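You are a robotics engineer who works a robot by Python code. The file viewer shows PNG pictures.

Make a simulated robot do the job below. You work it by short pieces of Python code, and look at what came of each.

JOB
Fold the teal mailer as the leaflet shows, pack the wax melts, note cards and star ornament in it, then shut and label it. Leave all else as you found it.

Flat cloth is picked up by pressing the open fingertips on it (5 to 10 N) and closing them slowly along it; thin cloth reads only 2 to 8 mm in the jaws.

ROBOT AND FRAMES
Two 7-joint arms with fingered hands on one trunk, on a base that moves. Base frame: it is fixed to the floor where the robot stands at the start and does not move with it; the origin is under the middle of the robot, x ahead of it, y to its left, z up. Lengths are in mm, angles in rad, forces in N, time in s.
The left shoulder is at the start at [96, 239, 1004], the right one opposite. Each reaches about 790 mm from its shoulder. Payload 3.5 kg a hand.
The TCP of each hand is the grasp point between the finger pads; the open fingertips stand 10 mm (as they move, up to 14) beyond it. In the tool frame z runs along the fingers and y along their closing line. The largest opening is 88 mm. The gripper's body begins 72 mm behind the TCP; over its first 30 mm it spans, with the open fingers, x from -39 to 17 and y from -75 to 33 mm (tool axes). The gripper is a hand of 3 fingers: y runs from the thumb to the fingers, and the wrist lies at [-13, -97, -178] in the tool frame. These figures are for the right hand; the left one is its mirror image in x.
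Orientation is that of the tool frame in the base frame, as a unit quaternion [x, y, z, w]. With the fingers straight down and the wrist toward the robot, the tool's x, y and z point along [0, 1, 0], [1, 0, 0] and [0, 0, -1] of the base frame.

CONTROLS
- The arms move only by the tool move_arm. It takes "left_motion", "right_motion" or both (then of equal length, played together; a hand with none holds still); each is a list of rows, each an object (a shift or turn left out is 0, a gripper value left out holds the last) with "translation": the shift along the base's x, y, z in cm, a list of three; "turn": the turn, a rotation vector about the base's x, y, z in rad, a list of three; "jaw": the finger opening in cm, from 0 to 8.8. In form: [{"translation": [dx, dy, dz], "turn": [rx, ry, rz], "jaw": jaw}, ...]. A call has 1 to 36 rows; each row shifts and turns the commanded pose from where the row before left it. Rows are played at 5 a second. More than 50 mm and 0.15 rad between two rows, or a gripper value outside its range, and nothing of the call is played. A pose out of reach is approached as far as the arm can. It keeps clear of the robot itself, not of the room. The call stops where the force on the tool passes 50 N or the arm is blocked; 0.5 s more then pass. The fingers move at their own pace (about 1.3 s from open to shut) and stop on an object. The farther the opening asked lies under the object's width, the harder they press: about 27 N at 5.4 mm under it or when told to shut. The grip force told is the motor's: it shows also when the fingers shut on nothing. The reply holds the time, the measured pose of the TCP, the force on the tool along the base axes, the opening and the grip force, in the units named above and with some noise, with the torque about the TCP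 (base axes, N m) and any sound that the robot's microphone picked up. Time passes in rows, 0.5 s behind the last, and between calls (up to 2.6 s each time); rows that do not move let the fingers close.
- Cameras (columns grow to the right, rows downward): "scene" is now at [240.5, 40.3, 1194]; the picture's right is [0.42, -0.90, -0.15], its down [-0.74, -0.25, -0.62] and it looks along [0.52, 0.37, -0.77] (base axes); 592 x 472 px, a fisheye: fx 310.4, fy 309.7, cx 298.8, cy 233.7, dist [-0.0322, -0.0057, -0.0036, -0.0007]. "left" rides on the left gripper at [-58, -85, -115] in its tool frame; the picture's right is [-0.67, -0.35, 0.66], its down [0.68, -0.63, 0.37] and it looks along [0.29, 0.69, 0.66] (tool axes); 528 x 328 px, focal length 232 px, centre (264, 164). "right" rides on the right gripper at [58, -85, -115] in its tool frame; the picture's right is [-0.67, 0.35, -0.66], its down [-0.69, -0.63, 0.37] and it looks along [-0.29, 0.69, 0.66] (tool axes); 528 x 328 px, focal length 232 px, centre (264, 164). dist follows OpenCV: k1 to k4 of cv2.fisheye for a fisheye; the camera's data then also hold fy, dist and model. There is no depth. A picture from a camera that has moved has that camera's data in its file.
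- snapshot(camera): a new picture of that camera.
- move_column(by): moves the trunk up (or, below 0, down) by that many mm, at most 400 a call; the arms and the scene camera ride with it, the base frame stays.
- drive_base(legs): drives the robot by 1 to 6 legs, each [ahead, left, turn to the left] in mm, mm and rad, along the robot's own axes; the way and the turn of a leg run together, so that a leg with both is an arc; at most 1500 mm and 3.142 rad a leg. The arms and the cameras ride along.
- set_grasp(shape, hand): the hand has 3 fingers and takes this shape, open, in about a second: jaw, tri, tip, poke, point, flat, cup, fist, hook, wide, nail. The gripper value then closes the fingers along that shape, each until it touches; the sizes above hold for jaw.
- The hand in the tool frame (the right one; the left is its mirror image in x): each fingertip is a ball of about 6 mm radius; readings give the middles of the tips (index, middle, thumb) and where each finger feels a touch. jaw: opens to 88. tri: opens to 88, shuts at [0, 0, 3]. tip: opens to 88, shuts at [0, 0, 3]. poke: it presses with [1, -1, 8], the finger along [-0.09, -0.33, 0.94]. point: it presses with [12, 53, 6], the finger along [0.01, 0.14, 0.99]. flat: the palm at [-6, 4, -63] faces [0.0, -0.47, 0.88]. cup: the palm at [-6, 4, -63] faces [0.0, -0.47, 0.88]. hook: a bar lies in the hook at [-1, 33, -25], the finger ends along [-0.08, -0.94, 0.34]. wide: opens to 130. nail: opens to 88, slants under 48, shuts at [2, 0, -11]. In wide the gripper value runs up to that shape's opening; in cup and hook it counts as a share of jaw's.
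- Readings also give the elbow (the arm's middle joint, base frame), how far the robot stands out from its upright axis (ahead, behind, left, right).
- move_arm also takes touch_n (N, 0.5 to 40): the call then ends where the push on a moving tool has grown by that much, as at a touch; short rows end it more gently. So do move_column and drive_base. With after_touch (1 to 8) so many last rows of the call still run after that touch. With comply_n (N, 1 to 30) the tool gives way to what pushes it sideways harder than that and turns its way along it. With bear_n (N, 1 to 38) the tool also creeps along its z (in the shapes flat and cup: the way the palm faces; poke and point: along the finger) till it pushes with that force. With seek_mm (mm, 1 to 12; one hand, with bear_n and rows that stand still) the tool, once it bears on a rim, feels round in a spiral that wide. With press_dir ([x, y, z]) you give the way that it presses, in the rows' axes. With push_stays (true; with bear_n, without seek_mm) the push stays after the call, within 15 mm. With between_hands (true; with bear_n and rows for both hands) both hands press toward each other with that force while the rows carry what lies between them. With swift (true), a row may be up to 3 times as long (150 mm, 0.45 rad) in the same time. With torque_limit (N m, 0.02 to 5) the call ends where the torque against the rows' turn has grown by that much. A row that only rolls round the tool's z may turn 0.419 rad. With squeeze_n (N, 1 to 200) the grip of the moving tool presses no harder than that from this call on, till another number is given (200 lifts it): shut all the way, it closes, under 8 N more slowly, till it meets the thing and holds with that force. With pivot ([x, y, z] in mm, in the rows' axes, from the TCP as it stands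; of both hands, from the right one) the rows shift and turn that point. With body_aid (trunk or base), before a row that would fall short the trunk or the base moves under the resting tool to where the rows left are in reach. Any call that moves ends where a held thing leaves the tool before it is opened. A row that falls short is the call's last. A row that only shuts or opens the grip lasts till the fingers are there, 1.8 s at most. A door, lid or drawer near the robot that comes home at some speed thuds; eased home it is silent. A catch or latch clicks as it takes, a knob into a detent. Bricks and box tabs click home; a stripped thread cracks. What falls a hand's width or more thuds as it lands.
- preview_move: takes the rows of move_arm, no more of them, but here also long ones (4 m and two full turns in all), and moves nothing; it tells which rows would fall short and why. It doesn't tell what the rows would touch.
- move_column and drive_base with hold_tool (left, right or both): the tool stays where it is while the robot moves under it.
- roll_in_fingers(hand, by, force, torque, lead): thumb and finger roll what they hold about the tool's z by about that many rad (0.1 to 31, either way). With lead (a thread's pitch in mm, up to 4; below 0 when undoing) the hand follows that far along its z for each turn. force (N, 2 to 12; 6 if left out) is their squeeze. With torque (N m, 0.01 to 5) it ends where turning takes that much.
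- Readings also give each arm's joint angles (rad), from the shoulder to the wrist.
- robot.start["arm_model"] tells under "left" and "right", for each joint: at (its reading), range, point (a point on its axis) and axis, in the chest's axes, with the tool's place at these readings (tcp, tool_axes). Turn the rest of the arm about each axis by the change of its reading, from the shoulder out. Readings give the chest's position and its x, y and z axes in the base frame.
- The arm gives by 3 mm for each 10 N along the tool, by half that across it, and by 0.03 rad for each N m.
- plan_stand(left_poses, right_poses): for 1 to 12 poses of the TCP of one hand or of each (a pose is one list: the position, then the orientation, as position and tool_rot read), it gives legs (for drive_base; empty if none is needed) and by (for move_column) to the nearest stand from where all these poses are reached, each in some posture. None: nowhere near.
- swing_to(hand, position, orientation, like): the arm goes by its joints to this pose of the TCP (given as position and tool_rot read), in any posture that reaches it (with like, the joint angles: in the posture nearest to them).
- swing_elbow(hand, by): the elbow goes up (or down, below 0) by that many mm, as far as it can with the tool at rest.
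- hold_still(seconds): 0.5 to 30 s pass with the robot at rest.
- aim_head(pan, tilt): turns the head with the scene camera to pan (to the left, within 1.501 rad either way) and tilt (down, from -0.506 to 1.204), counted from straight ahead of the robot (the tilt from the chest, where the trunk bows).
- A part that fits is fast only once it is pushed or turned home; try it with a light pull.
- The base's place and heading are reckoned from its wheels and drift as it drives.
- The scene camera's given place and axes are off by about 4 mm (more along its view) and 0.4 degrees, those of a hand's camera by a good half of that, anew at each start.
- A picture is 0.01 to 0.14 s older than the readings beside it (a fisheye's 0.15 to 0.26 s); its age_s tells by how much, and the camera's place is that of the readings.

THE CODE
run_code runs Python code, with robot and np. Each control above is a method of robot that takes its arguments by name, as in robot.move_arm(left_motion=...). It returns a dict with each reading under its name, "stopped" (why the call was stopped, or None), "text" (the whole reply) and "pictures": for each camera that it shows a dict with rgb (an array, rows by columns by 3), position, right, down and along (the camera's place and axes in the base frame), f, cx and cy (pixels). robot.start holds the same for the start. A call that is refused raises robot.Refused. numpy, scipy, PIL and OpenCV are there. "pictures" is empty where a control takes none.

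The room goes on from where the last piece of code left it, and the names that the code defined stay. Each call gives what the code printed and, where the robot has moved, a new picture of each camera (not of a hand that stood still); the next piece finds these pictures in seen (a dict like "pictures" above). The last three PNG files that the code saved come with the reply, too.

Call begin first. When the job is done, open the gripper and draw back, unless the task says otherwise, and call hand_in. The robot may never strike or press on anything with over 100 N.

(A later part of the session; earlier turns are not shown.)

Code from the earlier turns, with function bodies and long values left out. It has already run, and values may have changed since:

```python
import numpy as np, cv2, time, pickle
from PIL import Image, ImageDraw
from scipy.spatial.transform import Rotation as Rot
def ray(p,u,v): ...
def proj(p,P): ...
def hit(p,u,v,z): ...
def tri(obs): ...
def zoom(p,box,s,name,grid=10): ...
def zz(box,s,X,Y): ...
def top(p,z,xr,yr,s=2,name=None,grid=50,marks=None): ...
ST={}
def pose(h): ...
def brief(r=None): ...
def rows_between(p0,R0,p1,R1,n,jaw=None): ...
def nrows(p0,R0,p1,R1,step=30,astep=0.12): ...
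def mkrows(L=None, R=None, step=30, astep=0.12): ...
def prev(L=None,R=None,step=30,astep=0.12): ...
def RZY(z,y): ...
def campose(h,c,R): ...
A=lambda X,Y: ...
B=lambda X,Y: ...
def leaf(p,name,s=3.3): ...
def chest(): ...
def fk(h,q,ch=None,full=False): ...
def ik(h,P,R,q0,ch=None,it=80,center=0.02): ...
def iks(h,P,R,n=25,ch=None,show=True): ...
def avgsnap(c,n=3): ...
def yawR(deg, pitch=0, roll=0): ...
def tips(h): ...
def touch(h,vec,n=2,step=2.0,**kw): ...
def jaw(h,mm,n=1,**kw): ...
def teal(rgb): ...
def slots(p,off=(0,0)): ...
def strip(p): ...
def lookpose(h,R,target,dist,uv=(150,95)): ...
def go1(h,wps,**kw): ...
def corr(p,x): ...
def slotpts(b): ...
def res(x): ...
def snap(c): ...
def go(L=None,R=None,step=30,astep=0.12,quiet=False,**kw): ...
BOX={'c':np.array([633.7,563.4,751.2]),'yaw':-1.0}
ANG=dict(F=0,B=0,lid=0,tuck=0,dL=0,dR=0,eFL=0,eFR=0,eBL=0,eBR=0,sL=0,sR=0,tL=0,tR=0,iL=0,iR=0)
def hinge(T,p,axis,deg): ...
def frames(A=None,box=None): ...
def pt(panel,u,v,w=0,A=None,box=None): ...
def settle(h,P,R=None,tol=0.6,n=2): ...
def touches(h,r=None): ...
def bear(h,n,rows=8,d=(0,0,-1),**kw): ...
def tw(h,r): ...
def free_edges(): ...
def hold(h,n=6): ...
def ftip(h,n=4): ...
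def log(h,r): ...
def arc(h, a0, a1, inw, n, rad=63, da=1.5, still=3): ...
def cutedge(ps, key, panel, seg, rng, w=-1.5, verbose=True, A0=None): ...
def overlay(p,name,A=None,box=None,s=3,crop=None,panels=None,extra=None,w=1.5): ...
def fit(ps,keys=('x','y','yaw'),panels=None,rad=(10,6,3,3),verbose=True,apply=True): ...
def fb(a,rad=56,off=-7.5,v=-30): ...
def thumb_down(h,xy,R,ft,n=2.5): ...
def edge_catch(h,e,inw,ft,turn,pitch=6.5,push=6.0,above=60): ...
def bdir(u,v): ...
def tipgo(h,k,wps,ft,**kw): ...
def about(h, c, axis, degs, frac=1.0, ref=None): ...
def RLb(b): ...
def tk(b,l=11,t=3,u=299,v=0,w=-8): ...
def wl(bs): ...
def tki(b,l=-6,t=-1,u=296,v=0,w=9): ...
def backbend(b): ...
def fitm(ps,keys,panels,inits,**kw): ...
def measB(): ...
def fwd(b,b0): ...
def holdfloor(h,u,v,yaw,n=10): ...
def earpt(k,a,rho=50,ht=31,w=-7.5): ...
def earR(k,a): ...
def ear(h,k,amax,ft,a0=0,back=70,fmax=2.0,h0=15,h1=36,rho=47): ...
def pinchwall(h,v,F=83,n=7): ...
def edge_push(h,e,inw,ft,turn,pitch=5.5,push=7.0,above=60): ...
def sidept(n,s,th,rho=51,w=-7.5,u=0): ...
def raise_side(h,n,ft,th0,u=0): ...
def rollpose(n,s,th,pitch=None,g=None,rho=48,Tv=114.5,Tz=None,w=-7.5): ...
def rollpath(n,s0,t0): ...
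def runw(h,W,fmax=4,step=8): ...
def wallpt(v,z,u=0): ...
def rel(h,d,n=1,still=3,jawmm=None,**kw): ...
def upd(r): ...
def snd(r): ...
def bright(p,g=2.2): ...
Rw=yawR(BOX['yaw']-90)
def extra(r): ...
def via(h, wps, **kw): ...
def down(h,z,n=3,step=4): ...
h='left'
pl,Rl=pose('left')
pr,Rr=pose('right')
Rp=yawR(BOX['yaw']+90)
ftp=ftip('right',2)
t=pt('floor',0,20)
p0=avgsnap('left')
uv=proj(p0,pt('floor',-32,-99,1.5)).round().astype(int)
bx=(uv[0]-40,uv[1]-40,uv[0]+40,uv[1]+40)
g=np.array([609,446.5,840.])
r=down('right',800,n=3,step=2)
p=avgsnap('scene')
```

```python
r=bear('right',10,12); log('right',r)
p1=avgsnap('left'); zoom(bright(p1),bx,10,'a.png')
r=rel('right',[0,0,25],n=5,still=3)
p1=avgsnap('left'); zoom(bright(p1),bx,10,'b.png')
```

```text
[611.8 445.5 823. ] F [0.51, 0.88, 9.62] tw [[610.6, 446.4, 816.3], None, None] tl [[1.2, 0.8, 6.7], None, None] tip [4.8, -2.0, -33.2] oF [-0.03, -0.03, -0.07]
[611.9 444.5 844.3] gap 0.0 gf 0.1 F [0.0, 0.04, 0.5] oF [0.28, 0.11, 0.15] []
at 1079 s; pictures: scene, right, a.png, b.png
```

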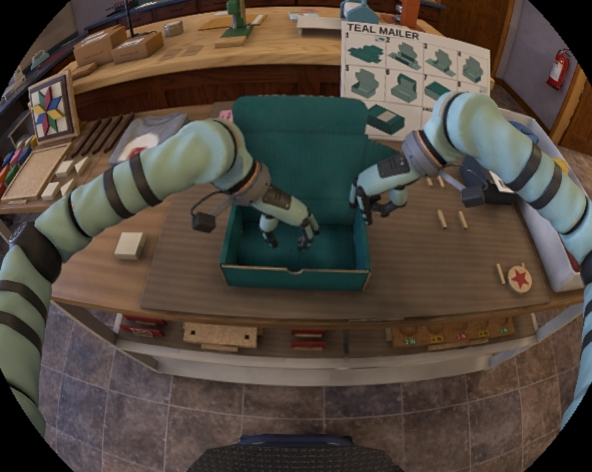

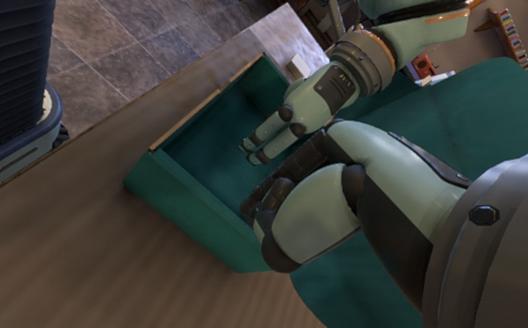

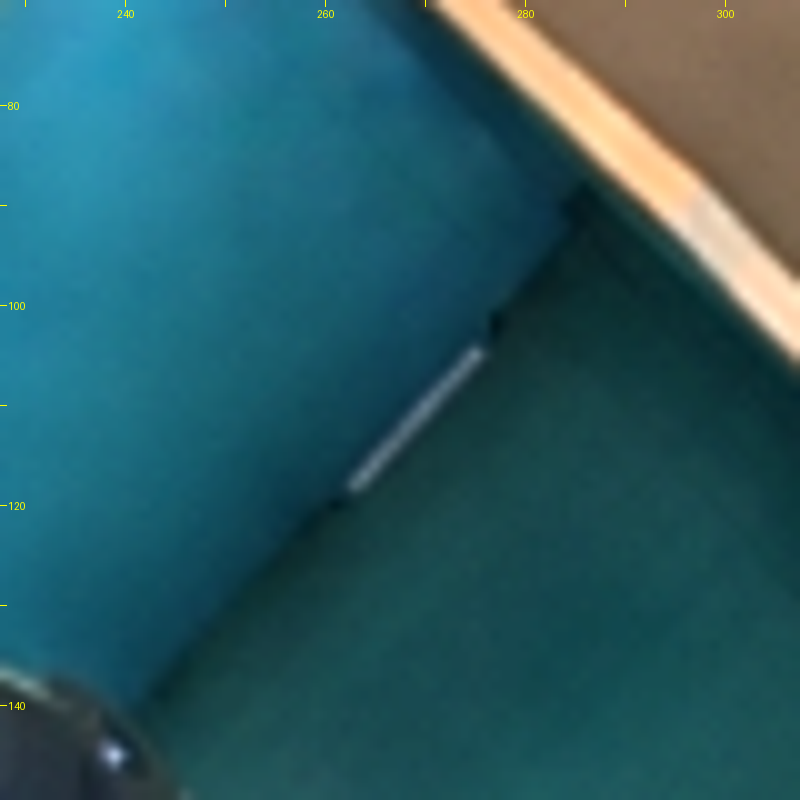

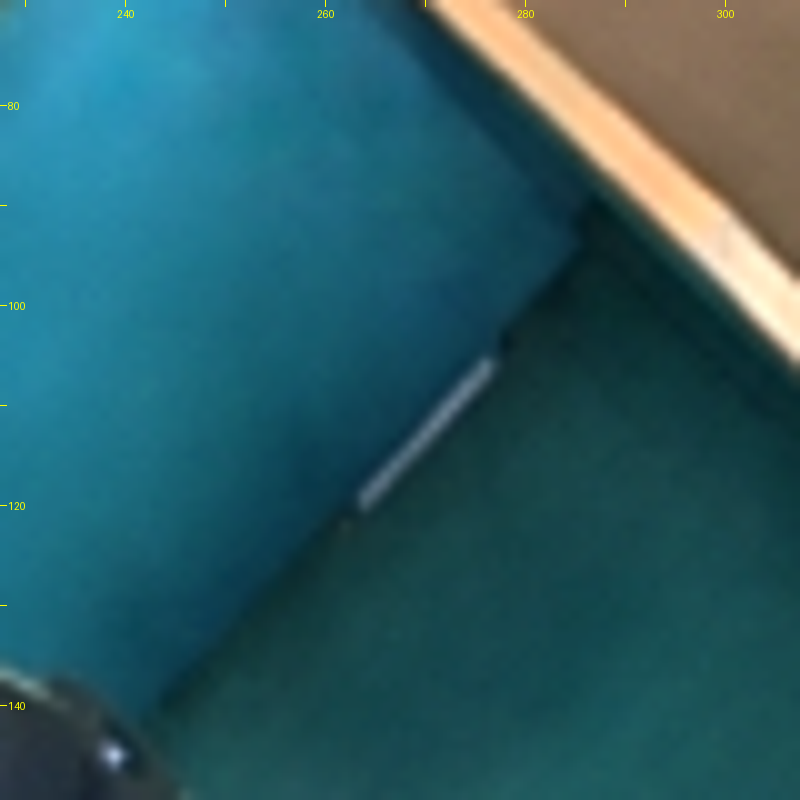

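```python
g=np.array([609,452.5,835.]); tipgo('right',0,[(g,Rp)],ftp,quiet=True); settle('right',g-Rp.apply(ftp[0]),Rp,n=1)
r=down('right',812,n=3,step=2); r=bear('right',6,8); log('right',r)
p1=avgsnap('left'); zoom(bright(p1),bx,10,'a.png')
r=bear('right',14,10); log('right',r)
p1=avgsnap('left'); zoom(bright(p1),bx,10,'b.png')
r=rel('right',[0,0,25],n=8,still=3)
p1=avgsnap('left'); zoom(bright(p1),bx,10,'c.png')
```

```text
[610.5 451.2 805.9] F [0.11, 0.13, 0.14] tw None tl None tip [4.8, -2.0, -33.2] oF [-0.13, 0.1, 0.41]
[610.4 451.4 794.9] F [-0.19, -1.84, 9.8] tw [[609.0, 447.8, 791.5], None, [607.4, 437.7, 814.2]] tl [[1.3, -3.6, 3.4], None, [2.3, -13.8, -19.3]] tip [4.6, -2.4, -33.7] oF [0.09, -0.03, 0.01]
[610.5 451.5 812.9] gap 0.0 gf 0.1 F [0.08, -0.2, -0.14] oF [0.16, 0.29, 0.1] []
at 1090 s; pictures: scene, right, a.png, b.png, c.png
```

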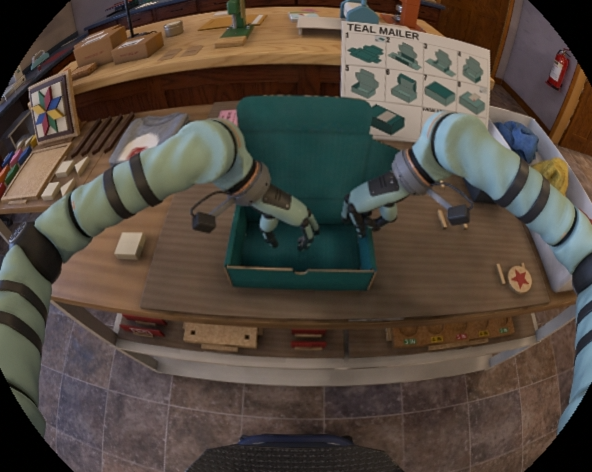

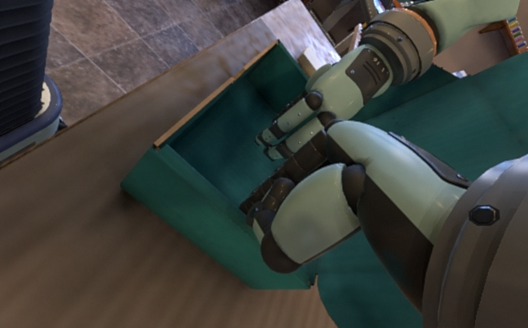

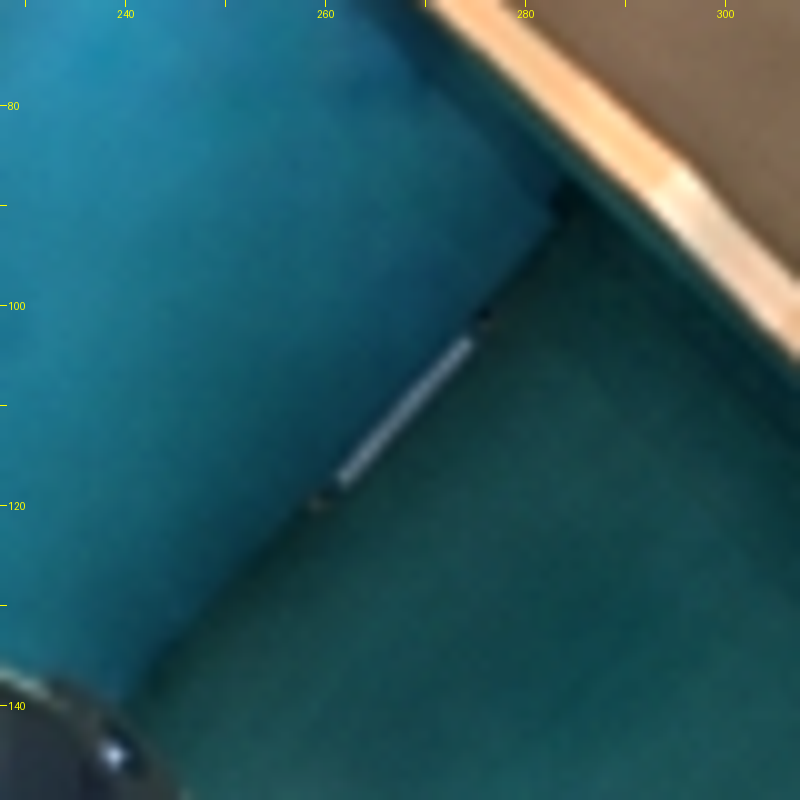

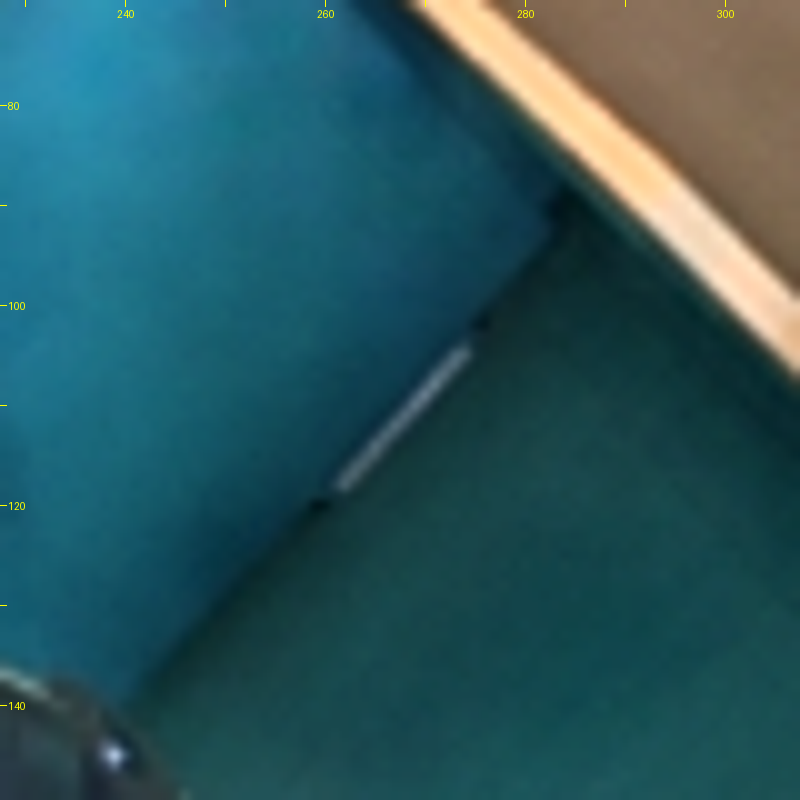

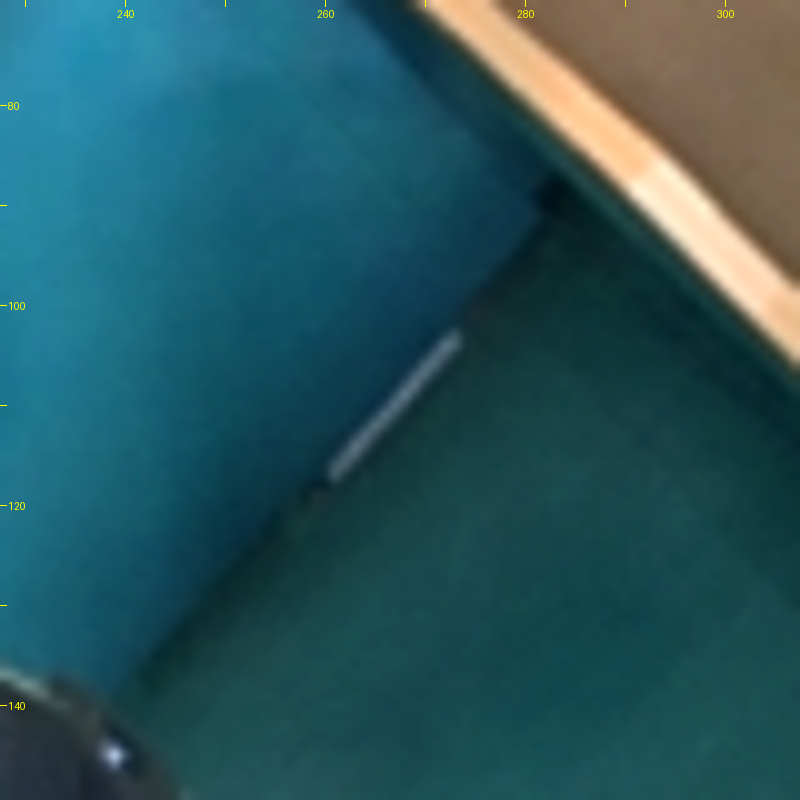

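```python
pl,Rl=pose('left'); pr,Rr=pose('right')
go(L=[(np.r_[pl[:2],870],Rl)],R=[(np.r_[pr[:2],880],Rr)],quiet=True)
go(L=[(np.array([560,760,930.]),yawR(-40))],R=[(np.array([520,330,930.]),yawR(50))],quiet=True)
upd(robot.set_grasp(shape='jaw',hand='right')); jaw('right',40,2,squeeze_n=200); jaw('left',80,2,squeeze_n=200)
p=avgsnap('scene'); ANG.update(sR=90,tR=90,iR=90)
fit([p,avgsnap('left'),avgsnap('right')],('x','y','yaw'),panels=['F','sL','sR'])
overlay(p,'a.png',crop=(190,80,480,310),s=4)
r=upd(robot.drive_base(legs=[[0,260,0]])); brief(r); print(r['robot x, y, heading'])
ps=avgsnap('scene'); zoom(ps,(250,60,450,210),6,'b.png')
```

```text
fit {'x': 612.8, 'y': 545.0, 'yaw': -1.4} n [131, 116, 137] med 0.78
t=1099.6 stop=None
 L p=[ 557.4 1020.4  927.8] z=[ 0.  0. -1.] y=[ 0.76 -0.65 -0.  ] F=[0.4 0.4 0.3] gap=81.2 gf=0.0
 R p=[518.3 592.  930.4] z=[ 0. -0. -1.] y=[0.64 0.77 0.  ] F=[-0.4  0.2 -0.1] gap=39.8 gf=0.0
  | stops so far: 2, the hardest at 55 N
[75.7, 809.4, 0.003]
at 1100 s; pictures: scene, right, left, a.png, b.png
```

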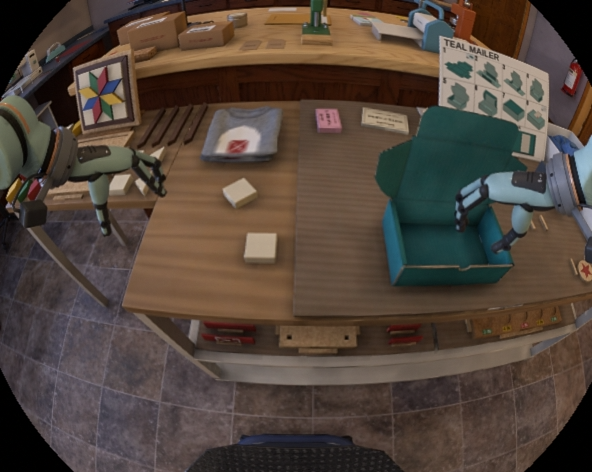

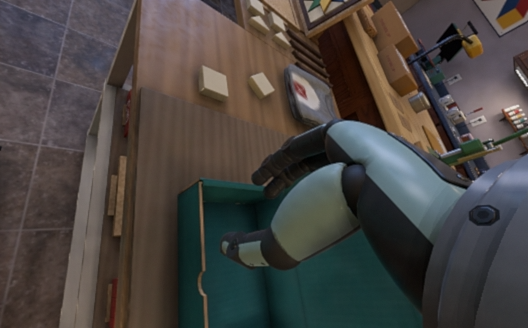

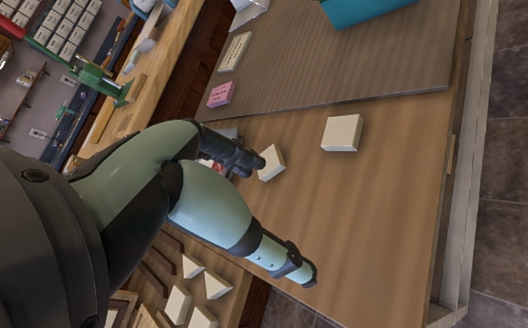

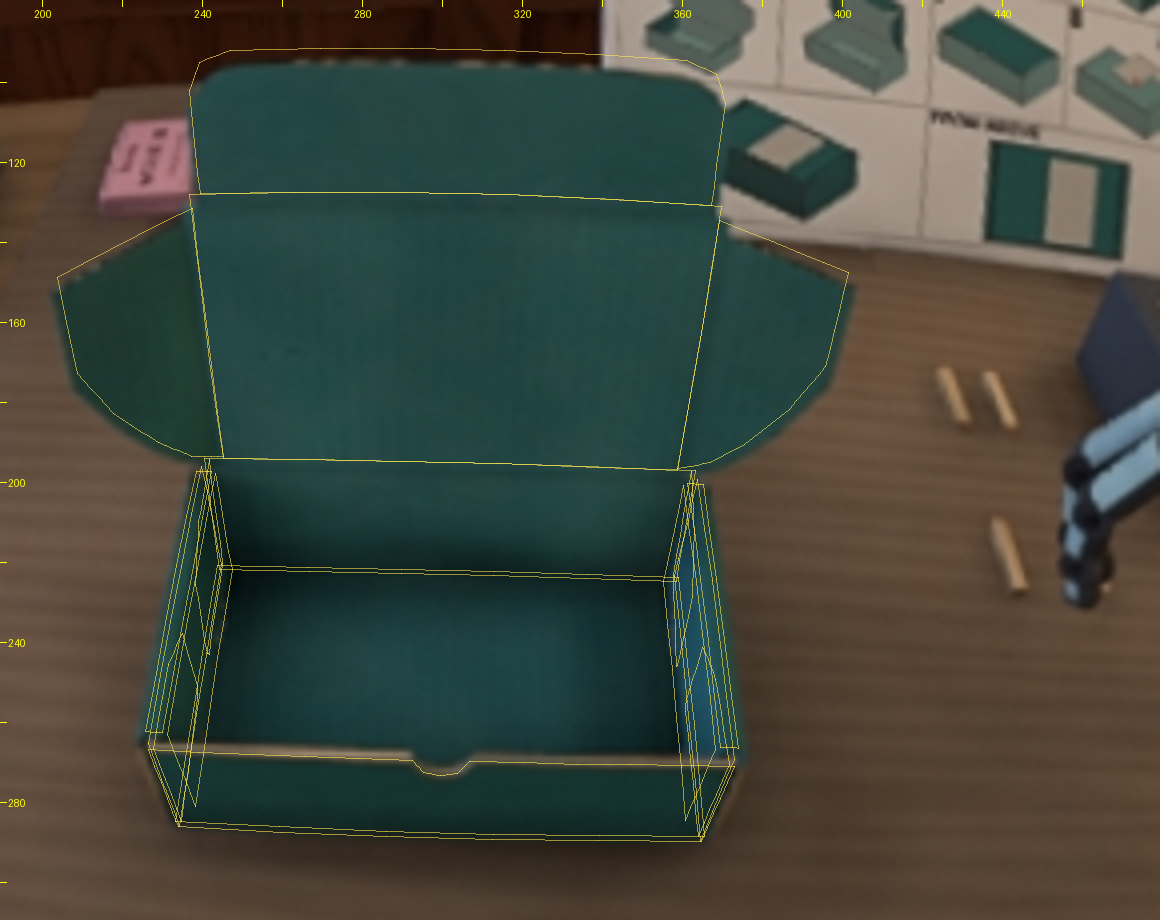

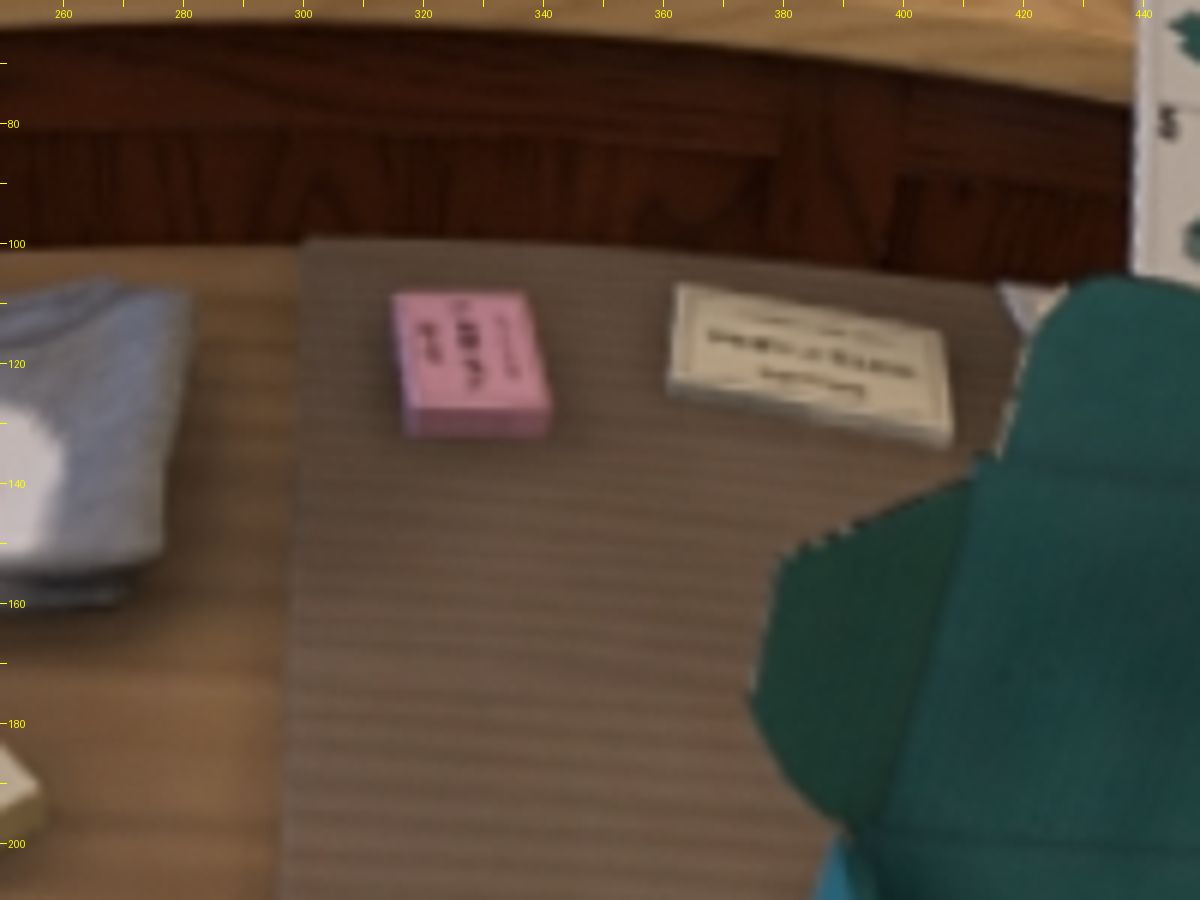

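```python
def rectinfo(C):
    C=np.array(C); c=C.mean(0); e=[C[(i+1)%4]-C[i] for i in range(4)]
    print('centre',c.round(1),'sides',[round(float(np.linalg.norm(x)),1) for x in e],'dirs',[round(float(np.degrees(np.arctan2(x[1],x[0]))),1) for x in e])
    return c
for z in (757,760,763):
    print(z); rectinfo([hit(ps,*q,z) for q in ((362.3,106.8),(407,114.3),(408.2,130.3),(360.8,122.3))])
print(hit(ps,407.3,133.7,749),hit(ps,361,125.5,749),hit(ps,408.2,130.3,760),hit(ps,360.8,122.3,760))
for z in (765,769):
    print(z); rectinfo([hit(ps,*q,z) for q in ((314.7,108.3),(337,108.2),(341.5,127.3),(316.8,127.3))])
print(hit(ps,317,132,749),hit(ps,341,132,749),hit(ps,316.8,127.3,767))
print('mat far edge',hit(ps,300,99,749),hit(ps,400,105,749))
print(ST['chest position'],ST['chest axes'],ST['trunk travel left (down, up)'])
def pz(P,R): return list(map(float,P))+list(map(float,R.as_quat()))
for nm,P,R in (('cards y0',[1035,580,757],yawR(-13)),('wax',[1020,737,760],yawR(-90)),('wax p',[1020,737,760],yawR(-90,0,25)),('wax p',[1020,737,760],yawR(-90,0,-25))):
    print(nm,R.as_matrix()[:,2].round(2),robot.plan_stand(left_poses=[pz(P,R)]))
```

```text
757
centre [1042.3  576.2  757. ] sides [131.1, 88.4, 128.2, 87.4] dirs [-99.0, 166.5, 80.6, -11.6]
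760
centre [1037.3  577.9  760. ] sides [130.2, 87.7, 127.3, 86.8] dirs [-99.0, 166.5, 80.6, -11.6]
763
centre [1032.3  579.5  763. ] sides [129.3, 87.1, 126.4, 86.2] dirs [-99.0, 166.5, 80.6, -11.6]
[983.91 524.64 749.  ] [1006.44  647.99  749.  ] [984.32 524.54 760.  ] [1005.09  650.16  760.  ]
765
centre [1014.7  736.6  765. ] sides [60.7, 96.3, 61.2, 95.2] dirs [-85.6, -178.6, 93.4, 1.1]
769
centre [1008.3  737.3  769. ] sides [60.2, 95.4, 60.7, 94.3] dirs [-85.6, -178.6, 93.4, 1.1]
[967.55 764.85 749.  ] [970.9  704.55 749.  ] [962.06 766.34 767.  ]
mat far edge [1143.27  807.2   749.  ] [1142.76  503.97  749.  ]
[147.8, 811.5, 1010.0] [[0.9454, 0.0032, -0.3258], [-0.0037, 1.0, -0.0009], [0.3258, 0.002, 0.9454]] [-101.0, 354.0]
cards y0 [ 0.  0. -1.] {'stopped': None, 'text': 'legs: [[75.0, -150.0, 0.0], [0.0, 0.0, -1.047]]\nby: -100.0', 'legs': [[75.0, -150.0, 0.0], [0.0, 0.0, -1.047]], 'by': -100.0, 'pictures': {}}
wax [ 0.  0. -1.] {'stopped': None, 'text': 'legs: [[450.0, 600.0, 0.0], [0.0, 0.0, -1.571]]\nby: -100.0', 'legs': [[450.0, 600.0, 0.0], [0.0, 0.0, -1.571]], 'by': -100.0, 'pictures': {}}
wax p [ 0.42  0.   -0.91] {'stopped': None, 'text': 'legs: [[75.0, -75.0, 0.0], [0.0, 0.0, -0.524]]\nby: -100.0', 'legs': [[75.0, -75.0, 0.0], [0.0, 0.0, -0.524]], 'by': -100.0, 'pictures': {}}
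wax p [-0.42 -0.   -0.91] {'stopped': None, 'text': 'legs: [[450.0, 600.0, 0.0], [0.0, 0.0, -1.571]]\nby: -100.0', 'legs': [[450.0, 600.0, 0.0], [0.0, 0.0, -1.571]], 'by': -100.0, 'pictures': {}}
at 1100 s; pictures: scene
```

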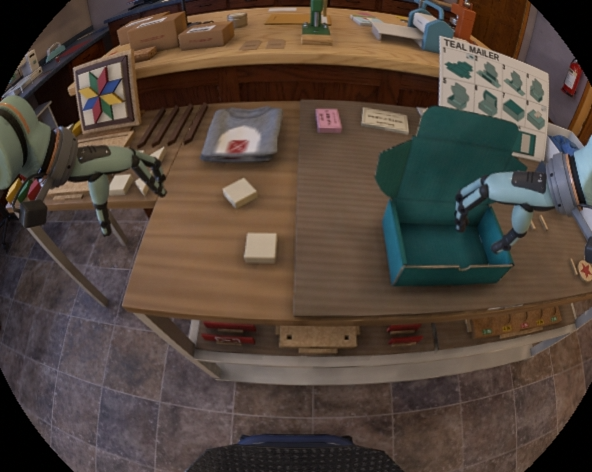

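```python
def chest_at(bx,by,hd,dz=0):
    x0,y0,h0=ST['robot x, y, heading']; Q=Rot.from_euler('z',np.radians(hd)-h0)
    c=np.array([bx,by,0])+Q.apply(np.array(ST['chest position'])-[x0,y0,0]); c[2]+=dz
    return c,Q.apply(np.array(ST['chest axes']))
print(chest_at(160,900,-55))
p,Rt,pts,axs=fk('left',np.array(ST['left_joint angles']),None,True); print(pts.round())
```

```text
(array([ 202.9 ,  842.01, 1010.  ]), array([[ 0.54, -0.77, -0.33],
       [ 0.82,  0.57, -0.  ],
       [ 0.19, -0.27,  0.95]]))
[[ 182.  984.  998.]
 [ 207. 1046. 1009.]
 [ 233. 1131. 1026.]
 [ 319. 1319. 1074.]
 [ 390. 1256. 1092.]
 [ 490. 1091. 1109.]
 [ 516. 1070. 1065.]]
at 1100 s; pictures: none, as the robot has not moved
```

```python
def chest_at(bx,by,hd,bow=0):
    x0,y0,h0=ST['robot x, y, heading']; Q0=Rot.from_euler('z',-h0); Q=Rot.from_euler('z',np.radians(hd))
    c=Q0.apply(np.array(ST['chest position'])-[x0,y0,0]); A=Q0.apply(np.array(ST['chest axes']))
    return np.array([bx,by,0])+Q.apply(c),Q.apply(A).T
def lidclear(pts):
    F=frames(); S=np.array([(F['lid']@np.array([u,v,0,1]))[:3] for u in np.linspace(129,314,12) for v in np.linspace(-150,150,16) if u<250 or abs(v)<100])
    L=np.concatenate([np.linspace(pts[2],pts[3],10),np.linspace(pts[3],pts[5],12)])
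    return np.linalg.norm(L[:,None]-S[None],axis=2).min()
q0=np.array(ST['left_joint angles'])
G={'wax-88':([1014,737,759],yawR(-88)),'wax-88r':([1014,737,759],yawR(-88,0,20)),'wax0':([1014,737,759],yawR(2,10)),'cards':([1037,578,755],yawR(-11)),'cards10':([1037,578,755],yawR(-11,10))}
for b in ((170,880,-45),(170,950,-60),(190,860,-60),(190,760,-30),(190,820,-45)):
    ch=chest_at(*b); print(b,'shoulder',fk('left',q0,ch,True)[2][1].round())
    for k,(P,R) in G.items():
        s=ik('left',np.array(P,float),R,q0,ch); pts=fk('left',s[0],ch,True)[2]
        print('  ',k,'err %.1f %.2f margin %.2f'%s[1:4],s[0].round(1),s[4].round(),'lid %.0f'%lidclear(pts))
```

```text
(170, 880, -45) shoulder [ 430.  954. 1009.]
   wax-88 err 21.2 0.01 margin 0.10 [ 1.5  0.9 -0.2  0.1  1.7 -1.6 -0.9] [724. 888. 979.] lid 201
   wax-88r err 0.0 0.00 margin 0.87 [ 1.1  1.1 -0.3  0.9  1.7 -1.2 -0.8] [717. 982. 914.] lid 253
   wax0 err 0.0 0.00 margin 1.20 [ 1.2  1.2 -0.8  1.2  1.  -1.4  1.7] [723. 980. 937.] lid 179
   cards err 35.1 0.04 margin 0.01 [ 1.7  0.6 -1.1  0.   1.3 -1.   0.8] [666. 767. 971.] lid 54
   cards10 err 10.3 0.01 margin 0.06 [ 1.6  0.6 -1.1  0.1  1.1 -0.8  1. ] [666. 771. 961.] lid 49
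(170, 950, -60) shoulder [ 441.  954. 1009.]
   wax-88 err 12.6 0.01 margin 0.36 [ 1.1  1.1  0.3  0.4  1.6 -1.7 -0.7] [733. 911. 944.] lid 219
   wax-88r err 0.0 0.00 margin 0.96 [ 0.7  1.3 -0.2  1.   1.9 -1.1 -0.7] [ 732. 1005.  936.] lid 266
   wax0 err 0.0 0.00 margin 1.13 [ 1.   1.4 -0.8  1.3  1.1 -1.3  1.8] [740. 986. 973.] lid 182
   cards err 26.3 0.03 margin 0.01 [ 1.6  0.8 -1.   0.   1.3 -1.   0.9] [674. 765. 974.] lid 59
   cards10 err 1.5 0.00 margin 0.16 [ 1.5  0.8 -0.8  0.2  0.9 -0.9  1. ] [683. 780. 960.] lid 61
(190, 860, -60) shoulder [ 461.  864. 1009.]
   wax-88 err 0.0 0.00 margin 0.69 [ 0.7  1.3  0.2  0.7  2.1 -1.7 -0.7] [749. 918. 924.] lid 220
   wax-88r err 0.0 0.00 margin 0.46 [ 0.2  1.7 -0.2  1.2  2.4 -0.7 -1. ] [ 737.  992. 1011.] lid 265
   wax0 err 0.0 0.00 margin 0.80 [ 0.8  1.8 -0.9  1.6  1.1 -1.1  2. ] [ 746.  961. 1043.] lid 181
   cards err 0.0 0.00 margin 0.87 [ 1.2  1.2 -0.8  0.9  1.3 -1.3  1.3] [756. 825. 956.] lid 127
   cards10 err 0.0 0.00 margin 1.08 [ 1.1  1.3 -0.8  1.1  1.  -1.2  1.5] [758. 852. 951.] lid 132
(190, 760, -30) shoulder [ 422.  899. 1009.]
   wax-88 err 19.5 0.01 margin 0.08 [ 1.6  0.8 -0.2  0.1  1.7 -1.7 -1. ] [721. 859. 984.] lid 175
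   wax-88r err 0.0 0.00 margin 0.89 [ 1.2  0.9 -0.3  0.9  1.7 -1.3 -0.8] [702. 952. 904.] lid 234
   wax0 err 0.0 0.00 margin 1.20 [ 1.2  1.  -0.8  1.3  0.9 -1.4  1.6] [705. 967. 924.] lid 174
   cards err 12.9 0.02 margin 0.01 [ 1.7  0.4 -1.   0.   1.2 -1.   0.7] [674. 733. 977.] lid 46
   cards10 err 0.0 0.00 margin 0.57 [ 1.5  0.6 -0.8  0.6  0.8 -1.1  1.1] [699. 802. 935.] lid 79
(190, 820, -45) shoulder [ 450.  894. 1009.]
   wax-88 err 0.0 0.00 margin 0.50 [ 1.2  1.  -0.   0.5  1.9 -1.8 -0.7] [743. 898. 932.] lid 206
   wax-88r err 0.0 0.00 margin 0.98 [ 0.8  1.3 -0.3  1.1  1.9 -1.1 -0.7] [725. 995. 925.] lid 260
   wax0 err 0.0 0.00 margin 1.04 [ 1.   1.4 -0.8  1.5  1.  -1.4  1.8] [736. 985. 961.] lid 182
   cards err 0.0 0.00 margin 0.60 [ 1.4  0.8 -0.8  0.6  1.1 -1.2  1.1] [731. 801. 947.] lid 99
   cards10 err 0.0 0.00 margin 0.88 [ 1.3  0.9 -0.8  0.9  0.9 -1.2  1.3] [736. 839. 927.] lid 116
at 1100 s; pictures: none, as the robot has not moved
```

```python
r=upd(robot.drive_base(legs=[[0,30,0],[0,0,float(np.radians(-55))]])); print(r['robot x, y, heading'],r['stopped'])
upd(robot.aim_head(pan=0.6,tilt=1.1)); p=avgsnap('scene',2)
top(p,100,(-250,750),(340,1340),s=1,name='a.png',grid=100); Image.fromarray(p['rgb']).resize((1184,944)).save('b.png')
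```

```text
[80.3, 839.0, -0.951] None
at 1104 s; pictures: scene, right, left, a.png, b.png
```

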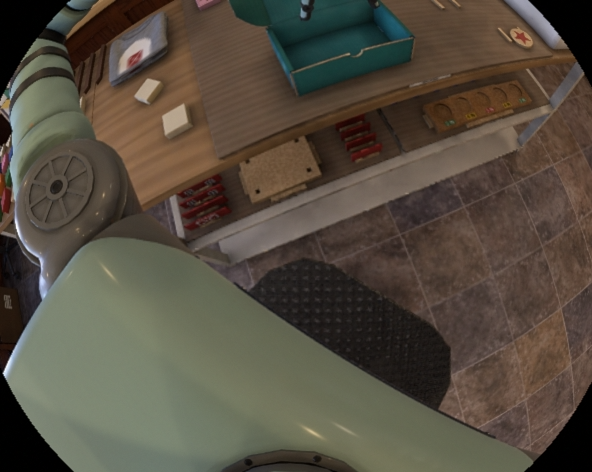

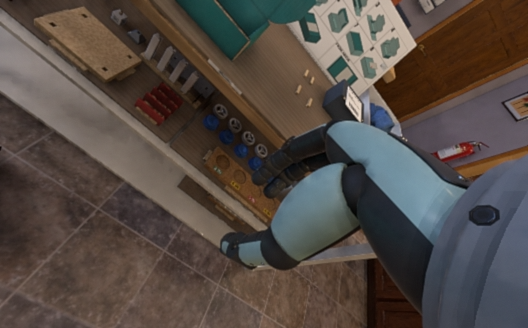

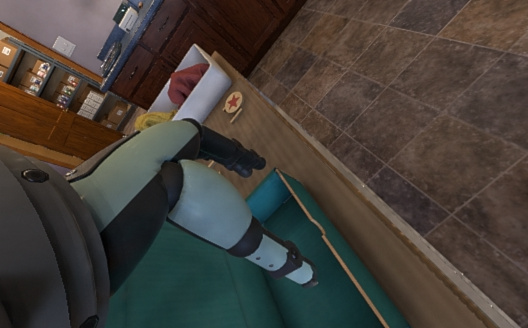

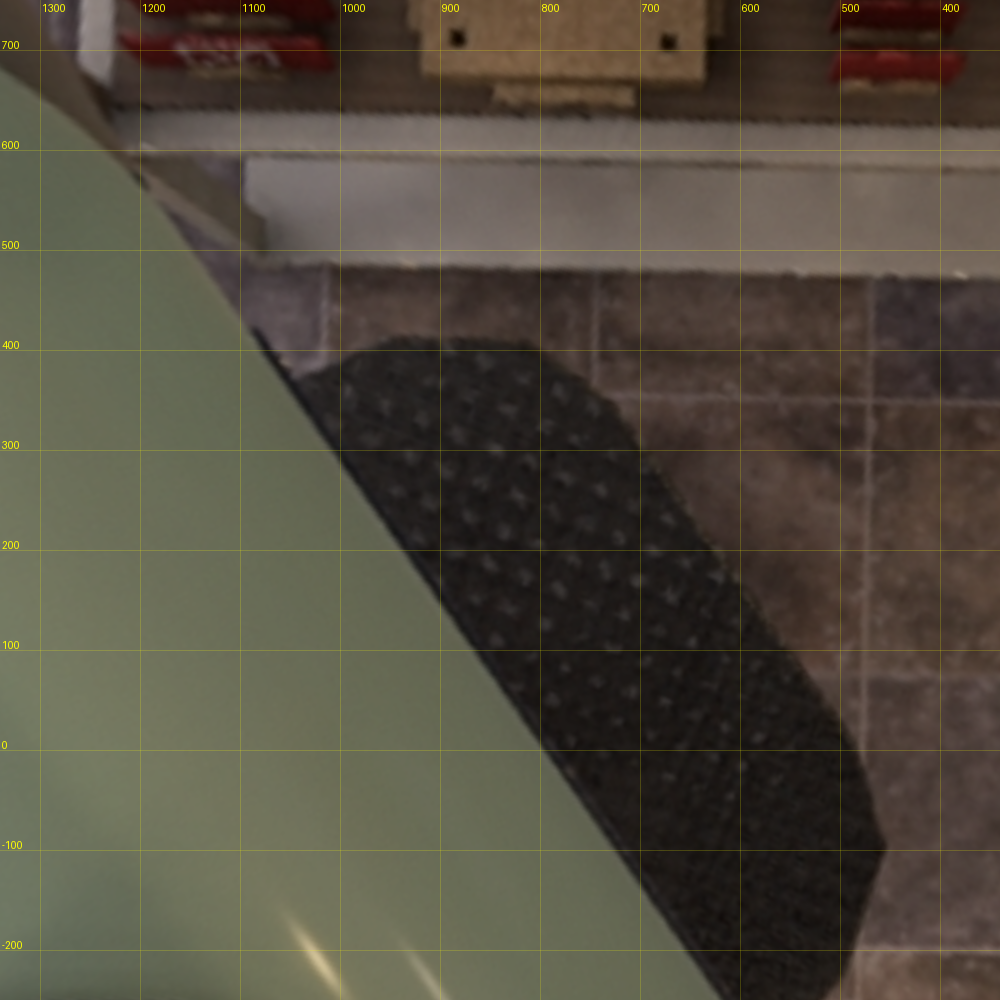

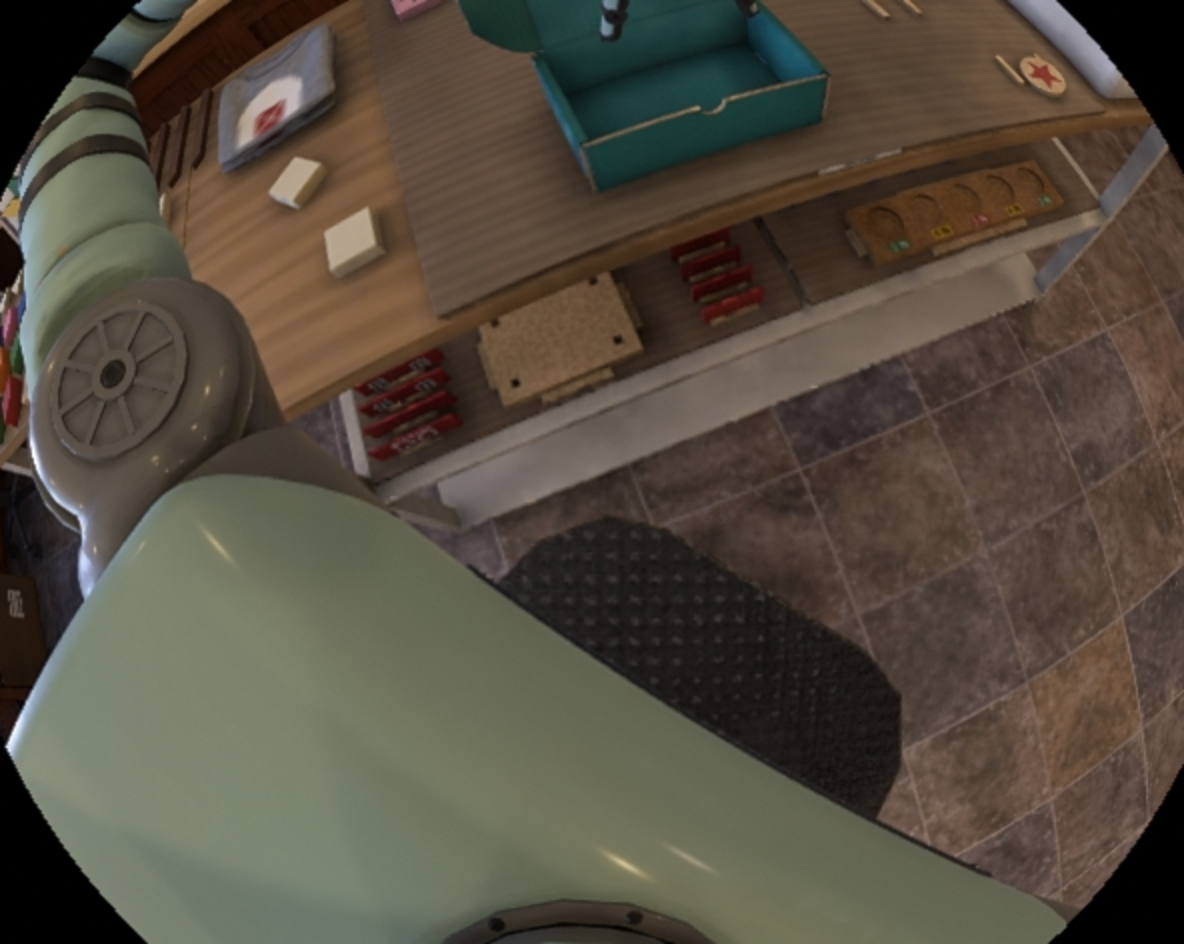

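```python
def drive_to(x,y,hd=None,**kw):
    x0,y0,h0=ST['robot x, y, heading']; d=Rot.from_euler('z',-h0).apply([x-x0,y-y0,0]); legs=[]
    if np.linalg.norm(d)>3: legs.append([float(d[0]),float(d[1]),0.])
    if hd is not None and abs(np.radians(hd)-h0)>0.02: legs.append([0.,0.,float(np.radians(hd)-h0)])
    r=upd(robot.drive_base(legs=legs,**kw)); print('base',r['robot x, y, heading'],r['stopped']); return r
upd(robot.aim_head(pan=0.7,tilt=0.45))
via('left',[(np.array([560,660,930.]),yawR(-88)),(np.array([700,780,900.]),yawR(-88)),(np.array([820,780,880.]),yawR(-88))])
drive_to(155,845)
r=upd(robot.move_column(by=-70)); print(r['chest position'],r['chest axes'],r['trunk travel left (down, up)'],r['left_elbow'],r['right_position'],r['right_elbow'])
q0=np.array(ST['left_joint angles']); print(q0)
for k,(P,R) in G.items():
    s=ik('left',np.array(P,float),R,q0); pts=fk('left',s[0],None,True)[2]
    print('  ',k,'err %.1f %.2f margin %.2f'%s[1:4],s[0].round(1),s[4].round(),'lid %.0f'%lidclear(pts))
```

```text
base [151.0, 842.4, -0.955] None
[212.8, 757.9, 922.4] [[0.5138, -0.7279, -0.454], [0.8168, 0.5769, -0.0006], [0.2623, -0.3705, 0.891]] [-31.0, 424.0] [655.8, 1030.5, 1015.2] [222.6, 359.3, 861.9] [-159.6, 414.2, 1054.7]
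[ 1.75  2.2  -1.52  1.49  2.86 -1.29 -0.72]
   wax-88 err 0.0 0.00 margin 0.39 [ 1.3  1.3  0.1  0.4  2.  -2.  -0.6] [740. 861. 898.] lid 168
   wax-88r err 0.0 0.00 margin 0.14 [ 1.1  1.9 -1.   1.1  2.7 -0.9 -1.1] [710. 962. 978.] lid 243
   wax0 err 0.0 0.00 margin 0.69 [ 1.   1.9 -0.8  1.5  1.3 -1.2  1.7] [709. 962. 978.] lid 174
   cards err 0.0 0.00 margin 0.82 [ 1.6  1.3 -0.8  0.9  1.4 -1.4  1.1] [739. 808. 908.] lid 107
   cards10 err 0.0 0.00 margin 1.07 [ 1.5  1.4 -0.9  1.1  1.2 -1.3  1.3] [741. 843. 907.] lid 121
at 1115 s; pictures: scene, right, left
```

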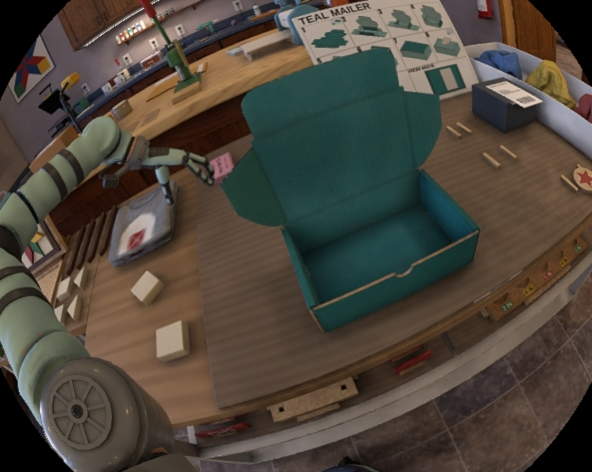

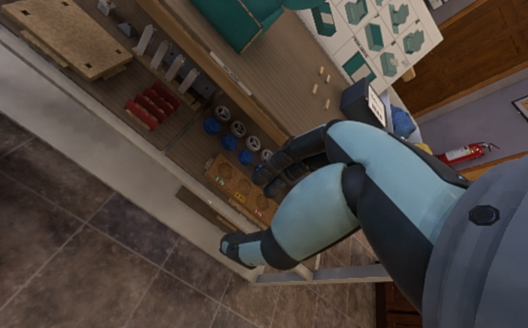

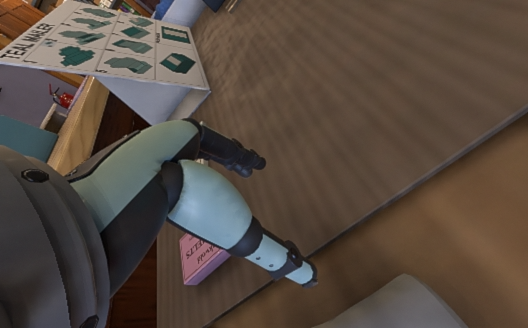

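```python
h='left'
via(h,[(np.array([1000,760,850.]),yawR(-80,0,10))]); upd(robot.hold_still(seconds=0.5)); pA=avgsnap('left'); print(pose(h)[0],ST['left_elbow'])
via(h,[(np.array([1014,737,805.]),yawR(-88,0,8))]); upd(robot.hold_still(seconds=0.5)); pB=avgsnap('left'); print(pose(h)[0],ST['left_elbow'],ST['left_joint angles'])
top(pA,765,(930,1120),(480,820),s=3.4,name='a.png',grid=20); top(pB,765,(930,1120),(480,820),s=3.4,name='b.png',grid=20)
```

```text
[1000.9  758.9  848.6] [701.7, 968.7, 1002.5]
[1014.6  737.2  804.4] [723.4, 925.8, 978.8] [1.682, 1.765, -1.396, 0.808, 2.864, -1.422, -0.883]
at 1118 s; pictures: scene, left, a.png, b.png
```

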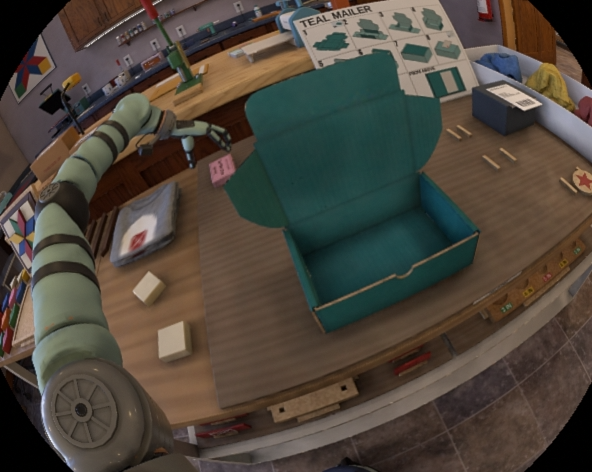

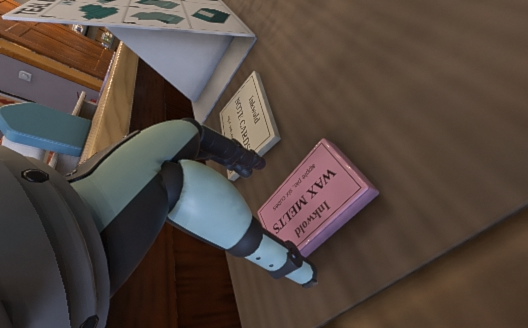

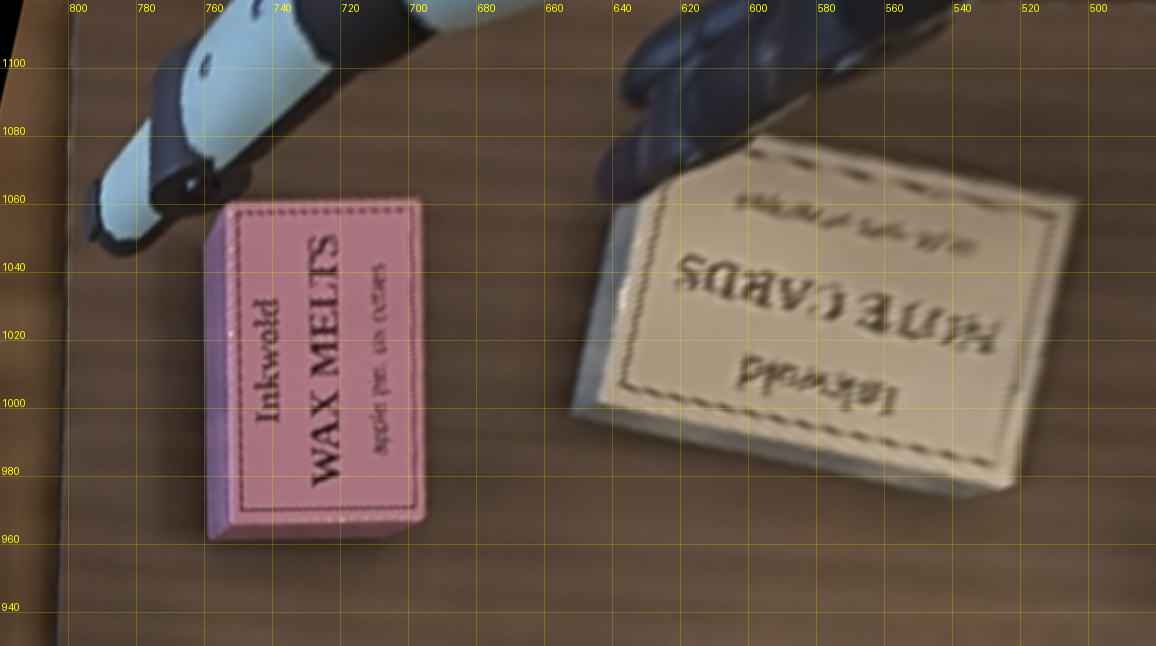

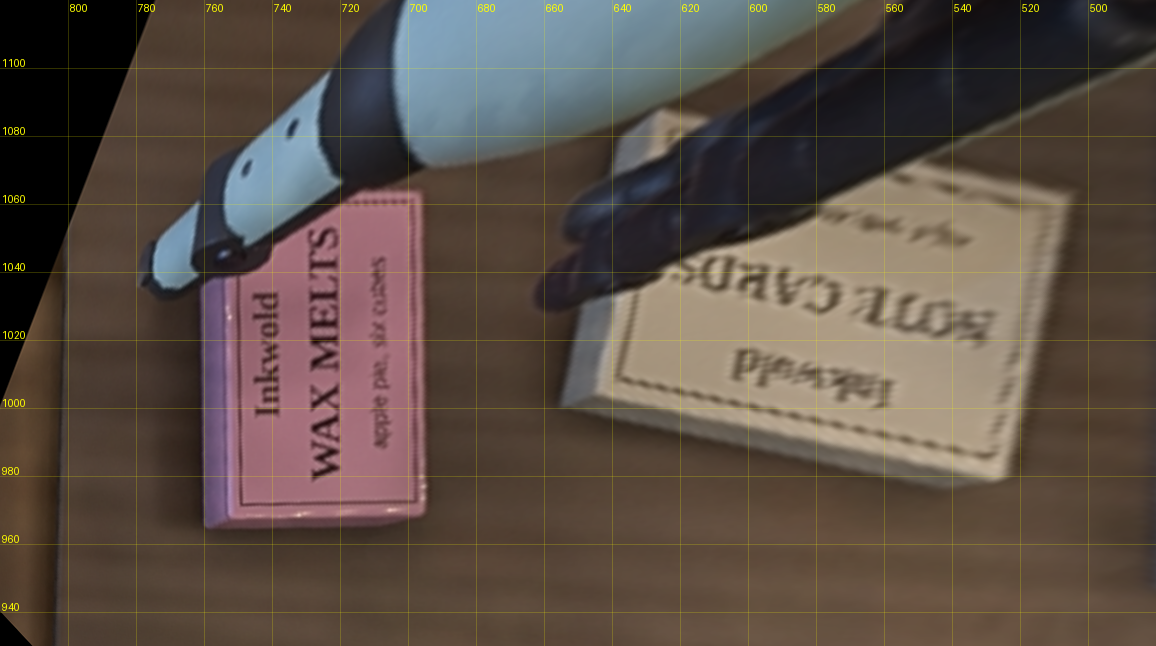

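```python
r=upd(robot.swing_elbow(hand='left',by=-55)); print(r['left_elbow'],r['left_joint angles'])
Rg=yawR(-89,0,8); g=np.array([1015.5,724.5,761])
via(h,[(g+[0,0,35],Rg)]); settle(h,g+[0,0,35],Rg,n=1); print(ST['left_finger_gap'],ST['left_fingertips'])
r=down(h,760.5,n=3,step=4); print(pose(h)[0],r['stopped'])
if not r['stopped']:
    r=jaw(h,45,3,squeeze_n=10); r=upd(robot.hold_still(seconds=0.5)); print(pose(h)[0],r[h+'_finger_gap'],r[h+'_gripper_force'],r[h+'_mean force'],tw(h,r))
    r=rel(h,[0,0,30],n=5,still=3); print(tw(h,r), ST['left_elbow'])
```

```text
[729.3, 925.9, 930.9] [1.065, 1.644, -0.314, 0.782, 2.478, -1.648, -0.66]
81.2 [[-5.1, 42.2, 3.7], [9.5, 46.6, 4.2], [0.1, -46.5, 1.4]]
[1015.3  726.5  759.4] None
[1014.9  725.3  759.7] 54.8 10.0 [0.2, -0.51, 0.93] [[1010.2, 692.9, 754.3], [1025.8, 695.3, 757.9], [1014.8, 753.3, 756.3]]
[1015.8  726.   790.1] gap 54.8 gf 10.0 F [-0.16, -0.18, -0.98] oF [0.21, 0.2, 0.05] []
[[1011.2, 695.7, 785.7], [1026.1, 696.3, 788.0], [1015.3, 753.8, 786.5]] [732.0, 922.9, 919.5]
at 1127 s; pictures: scene, left
```

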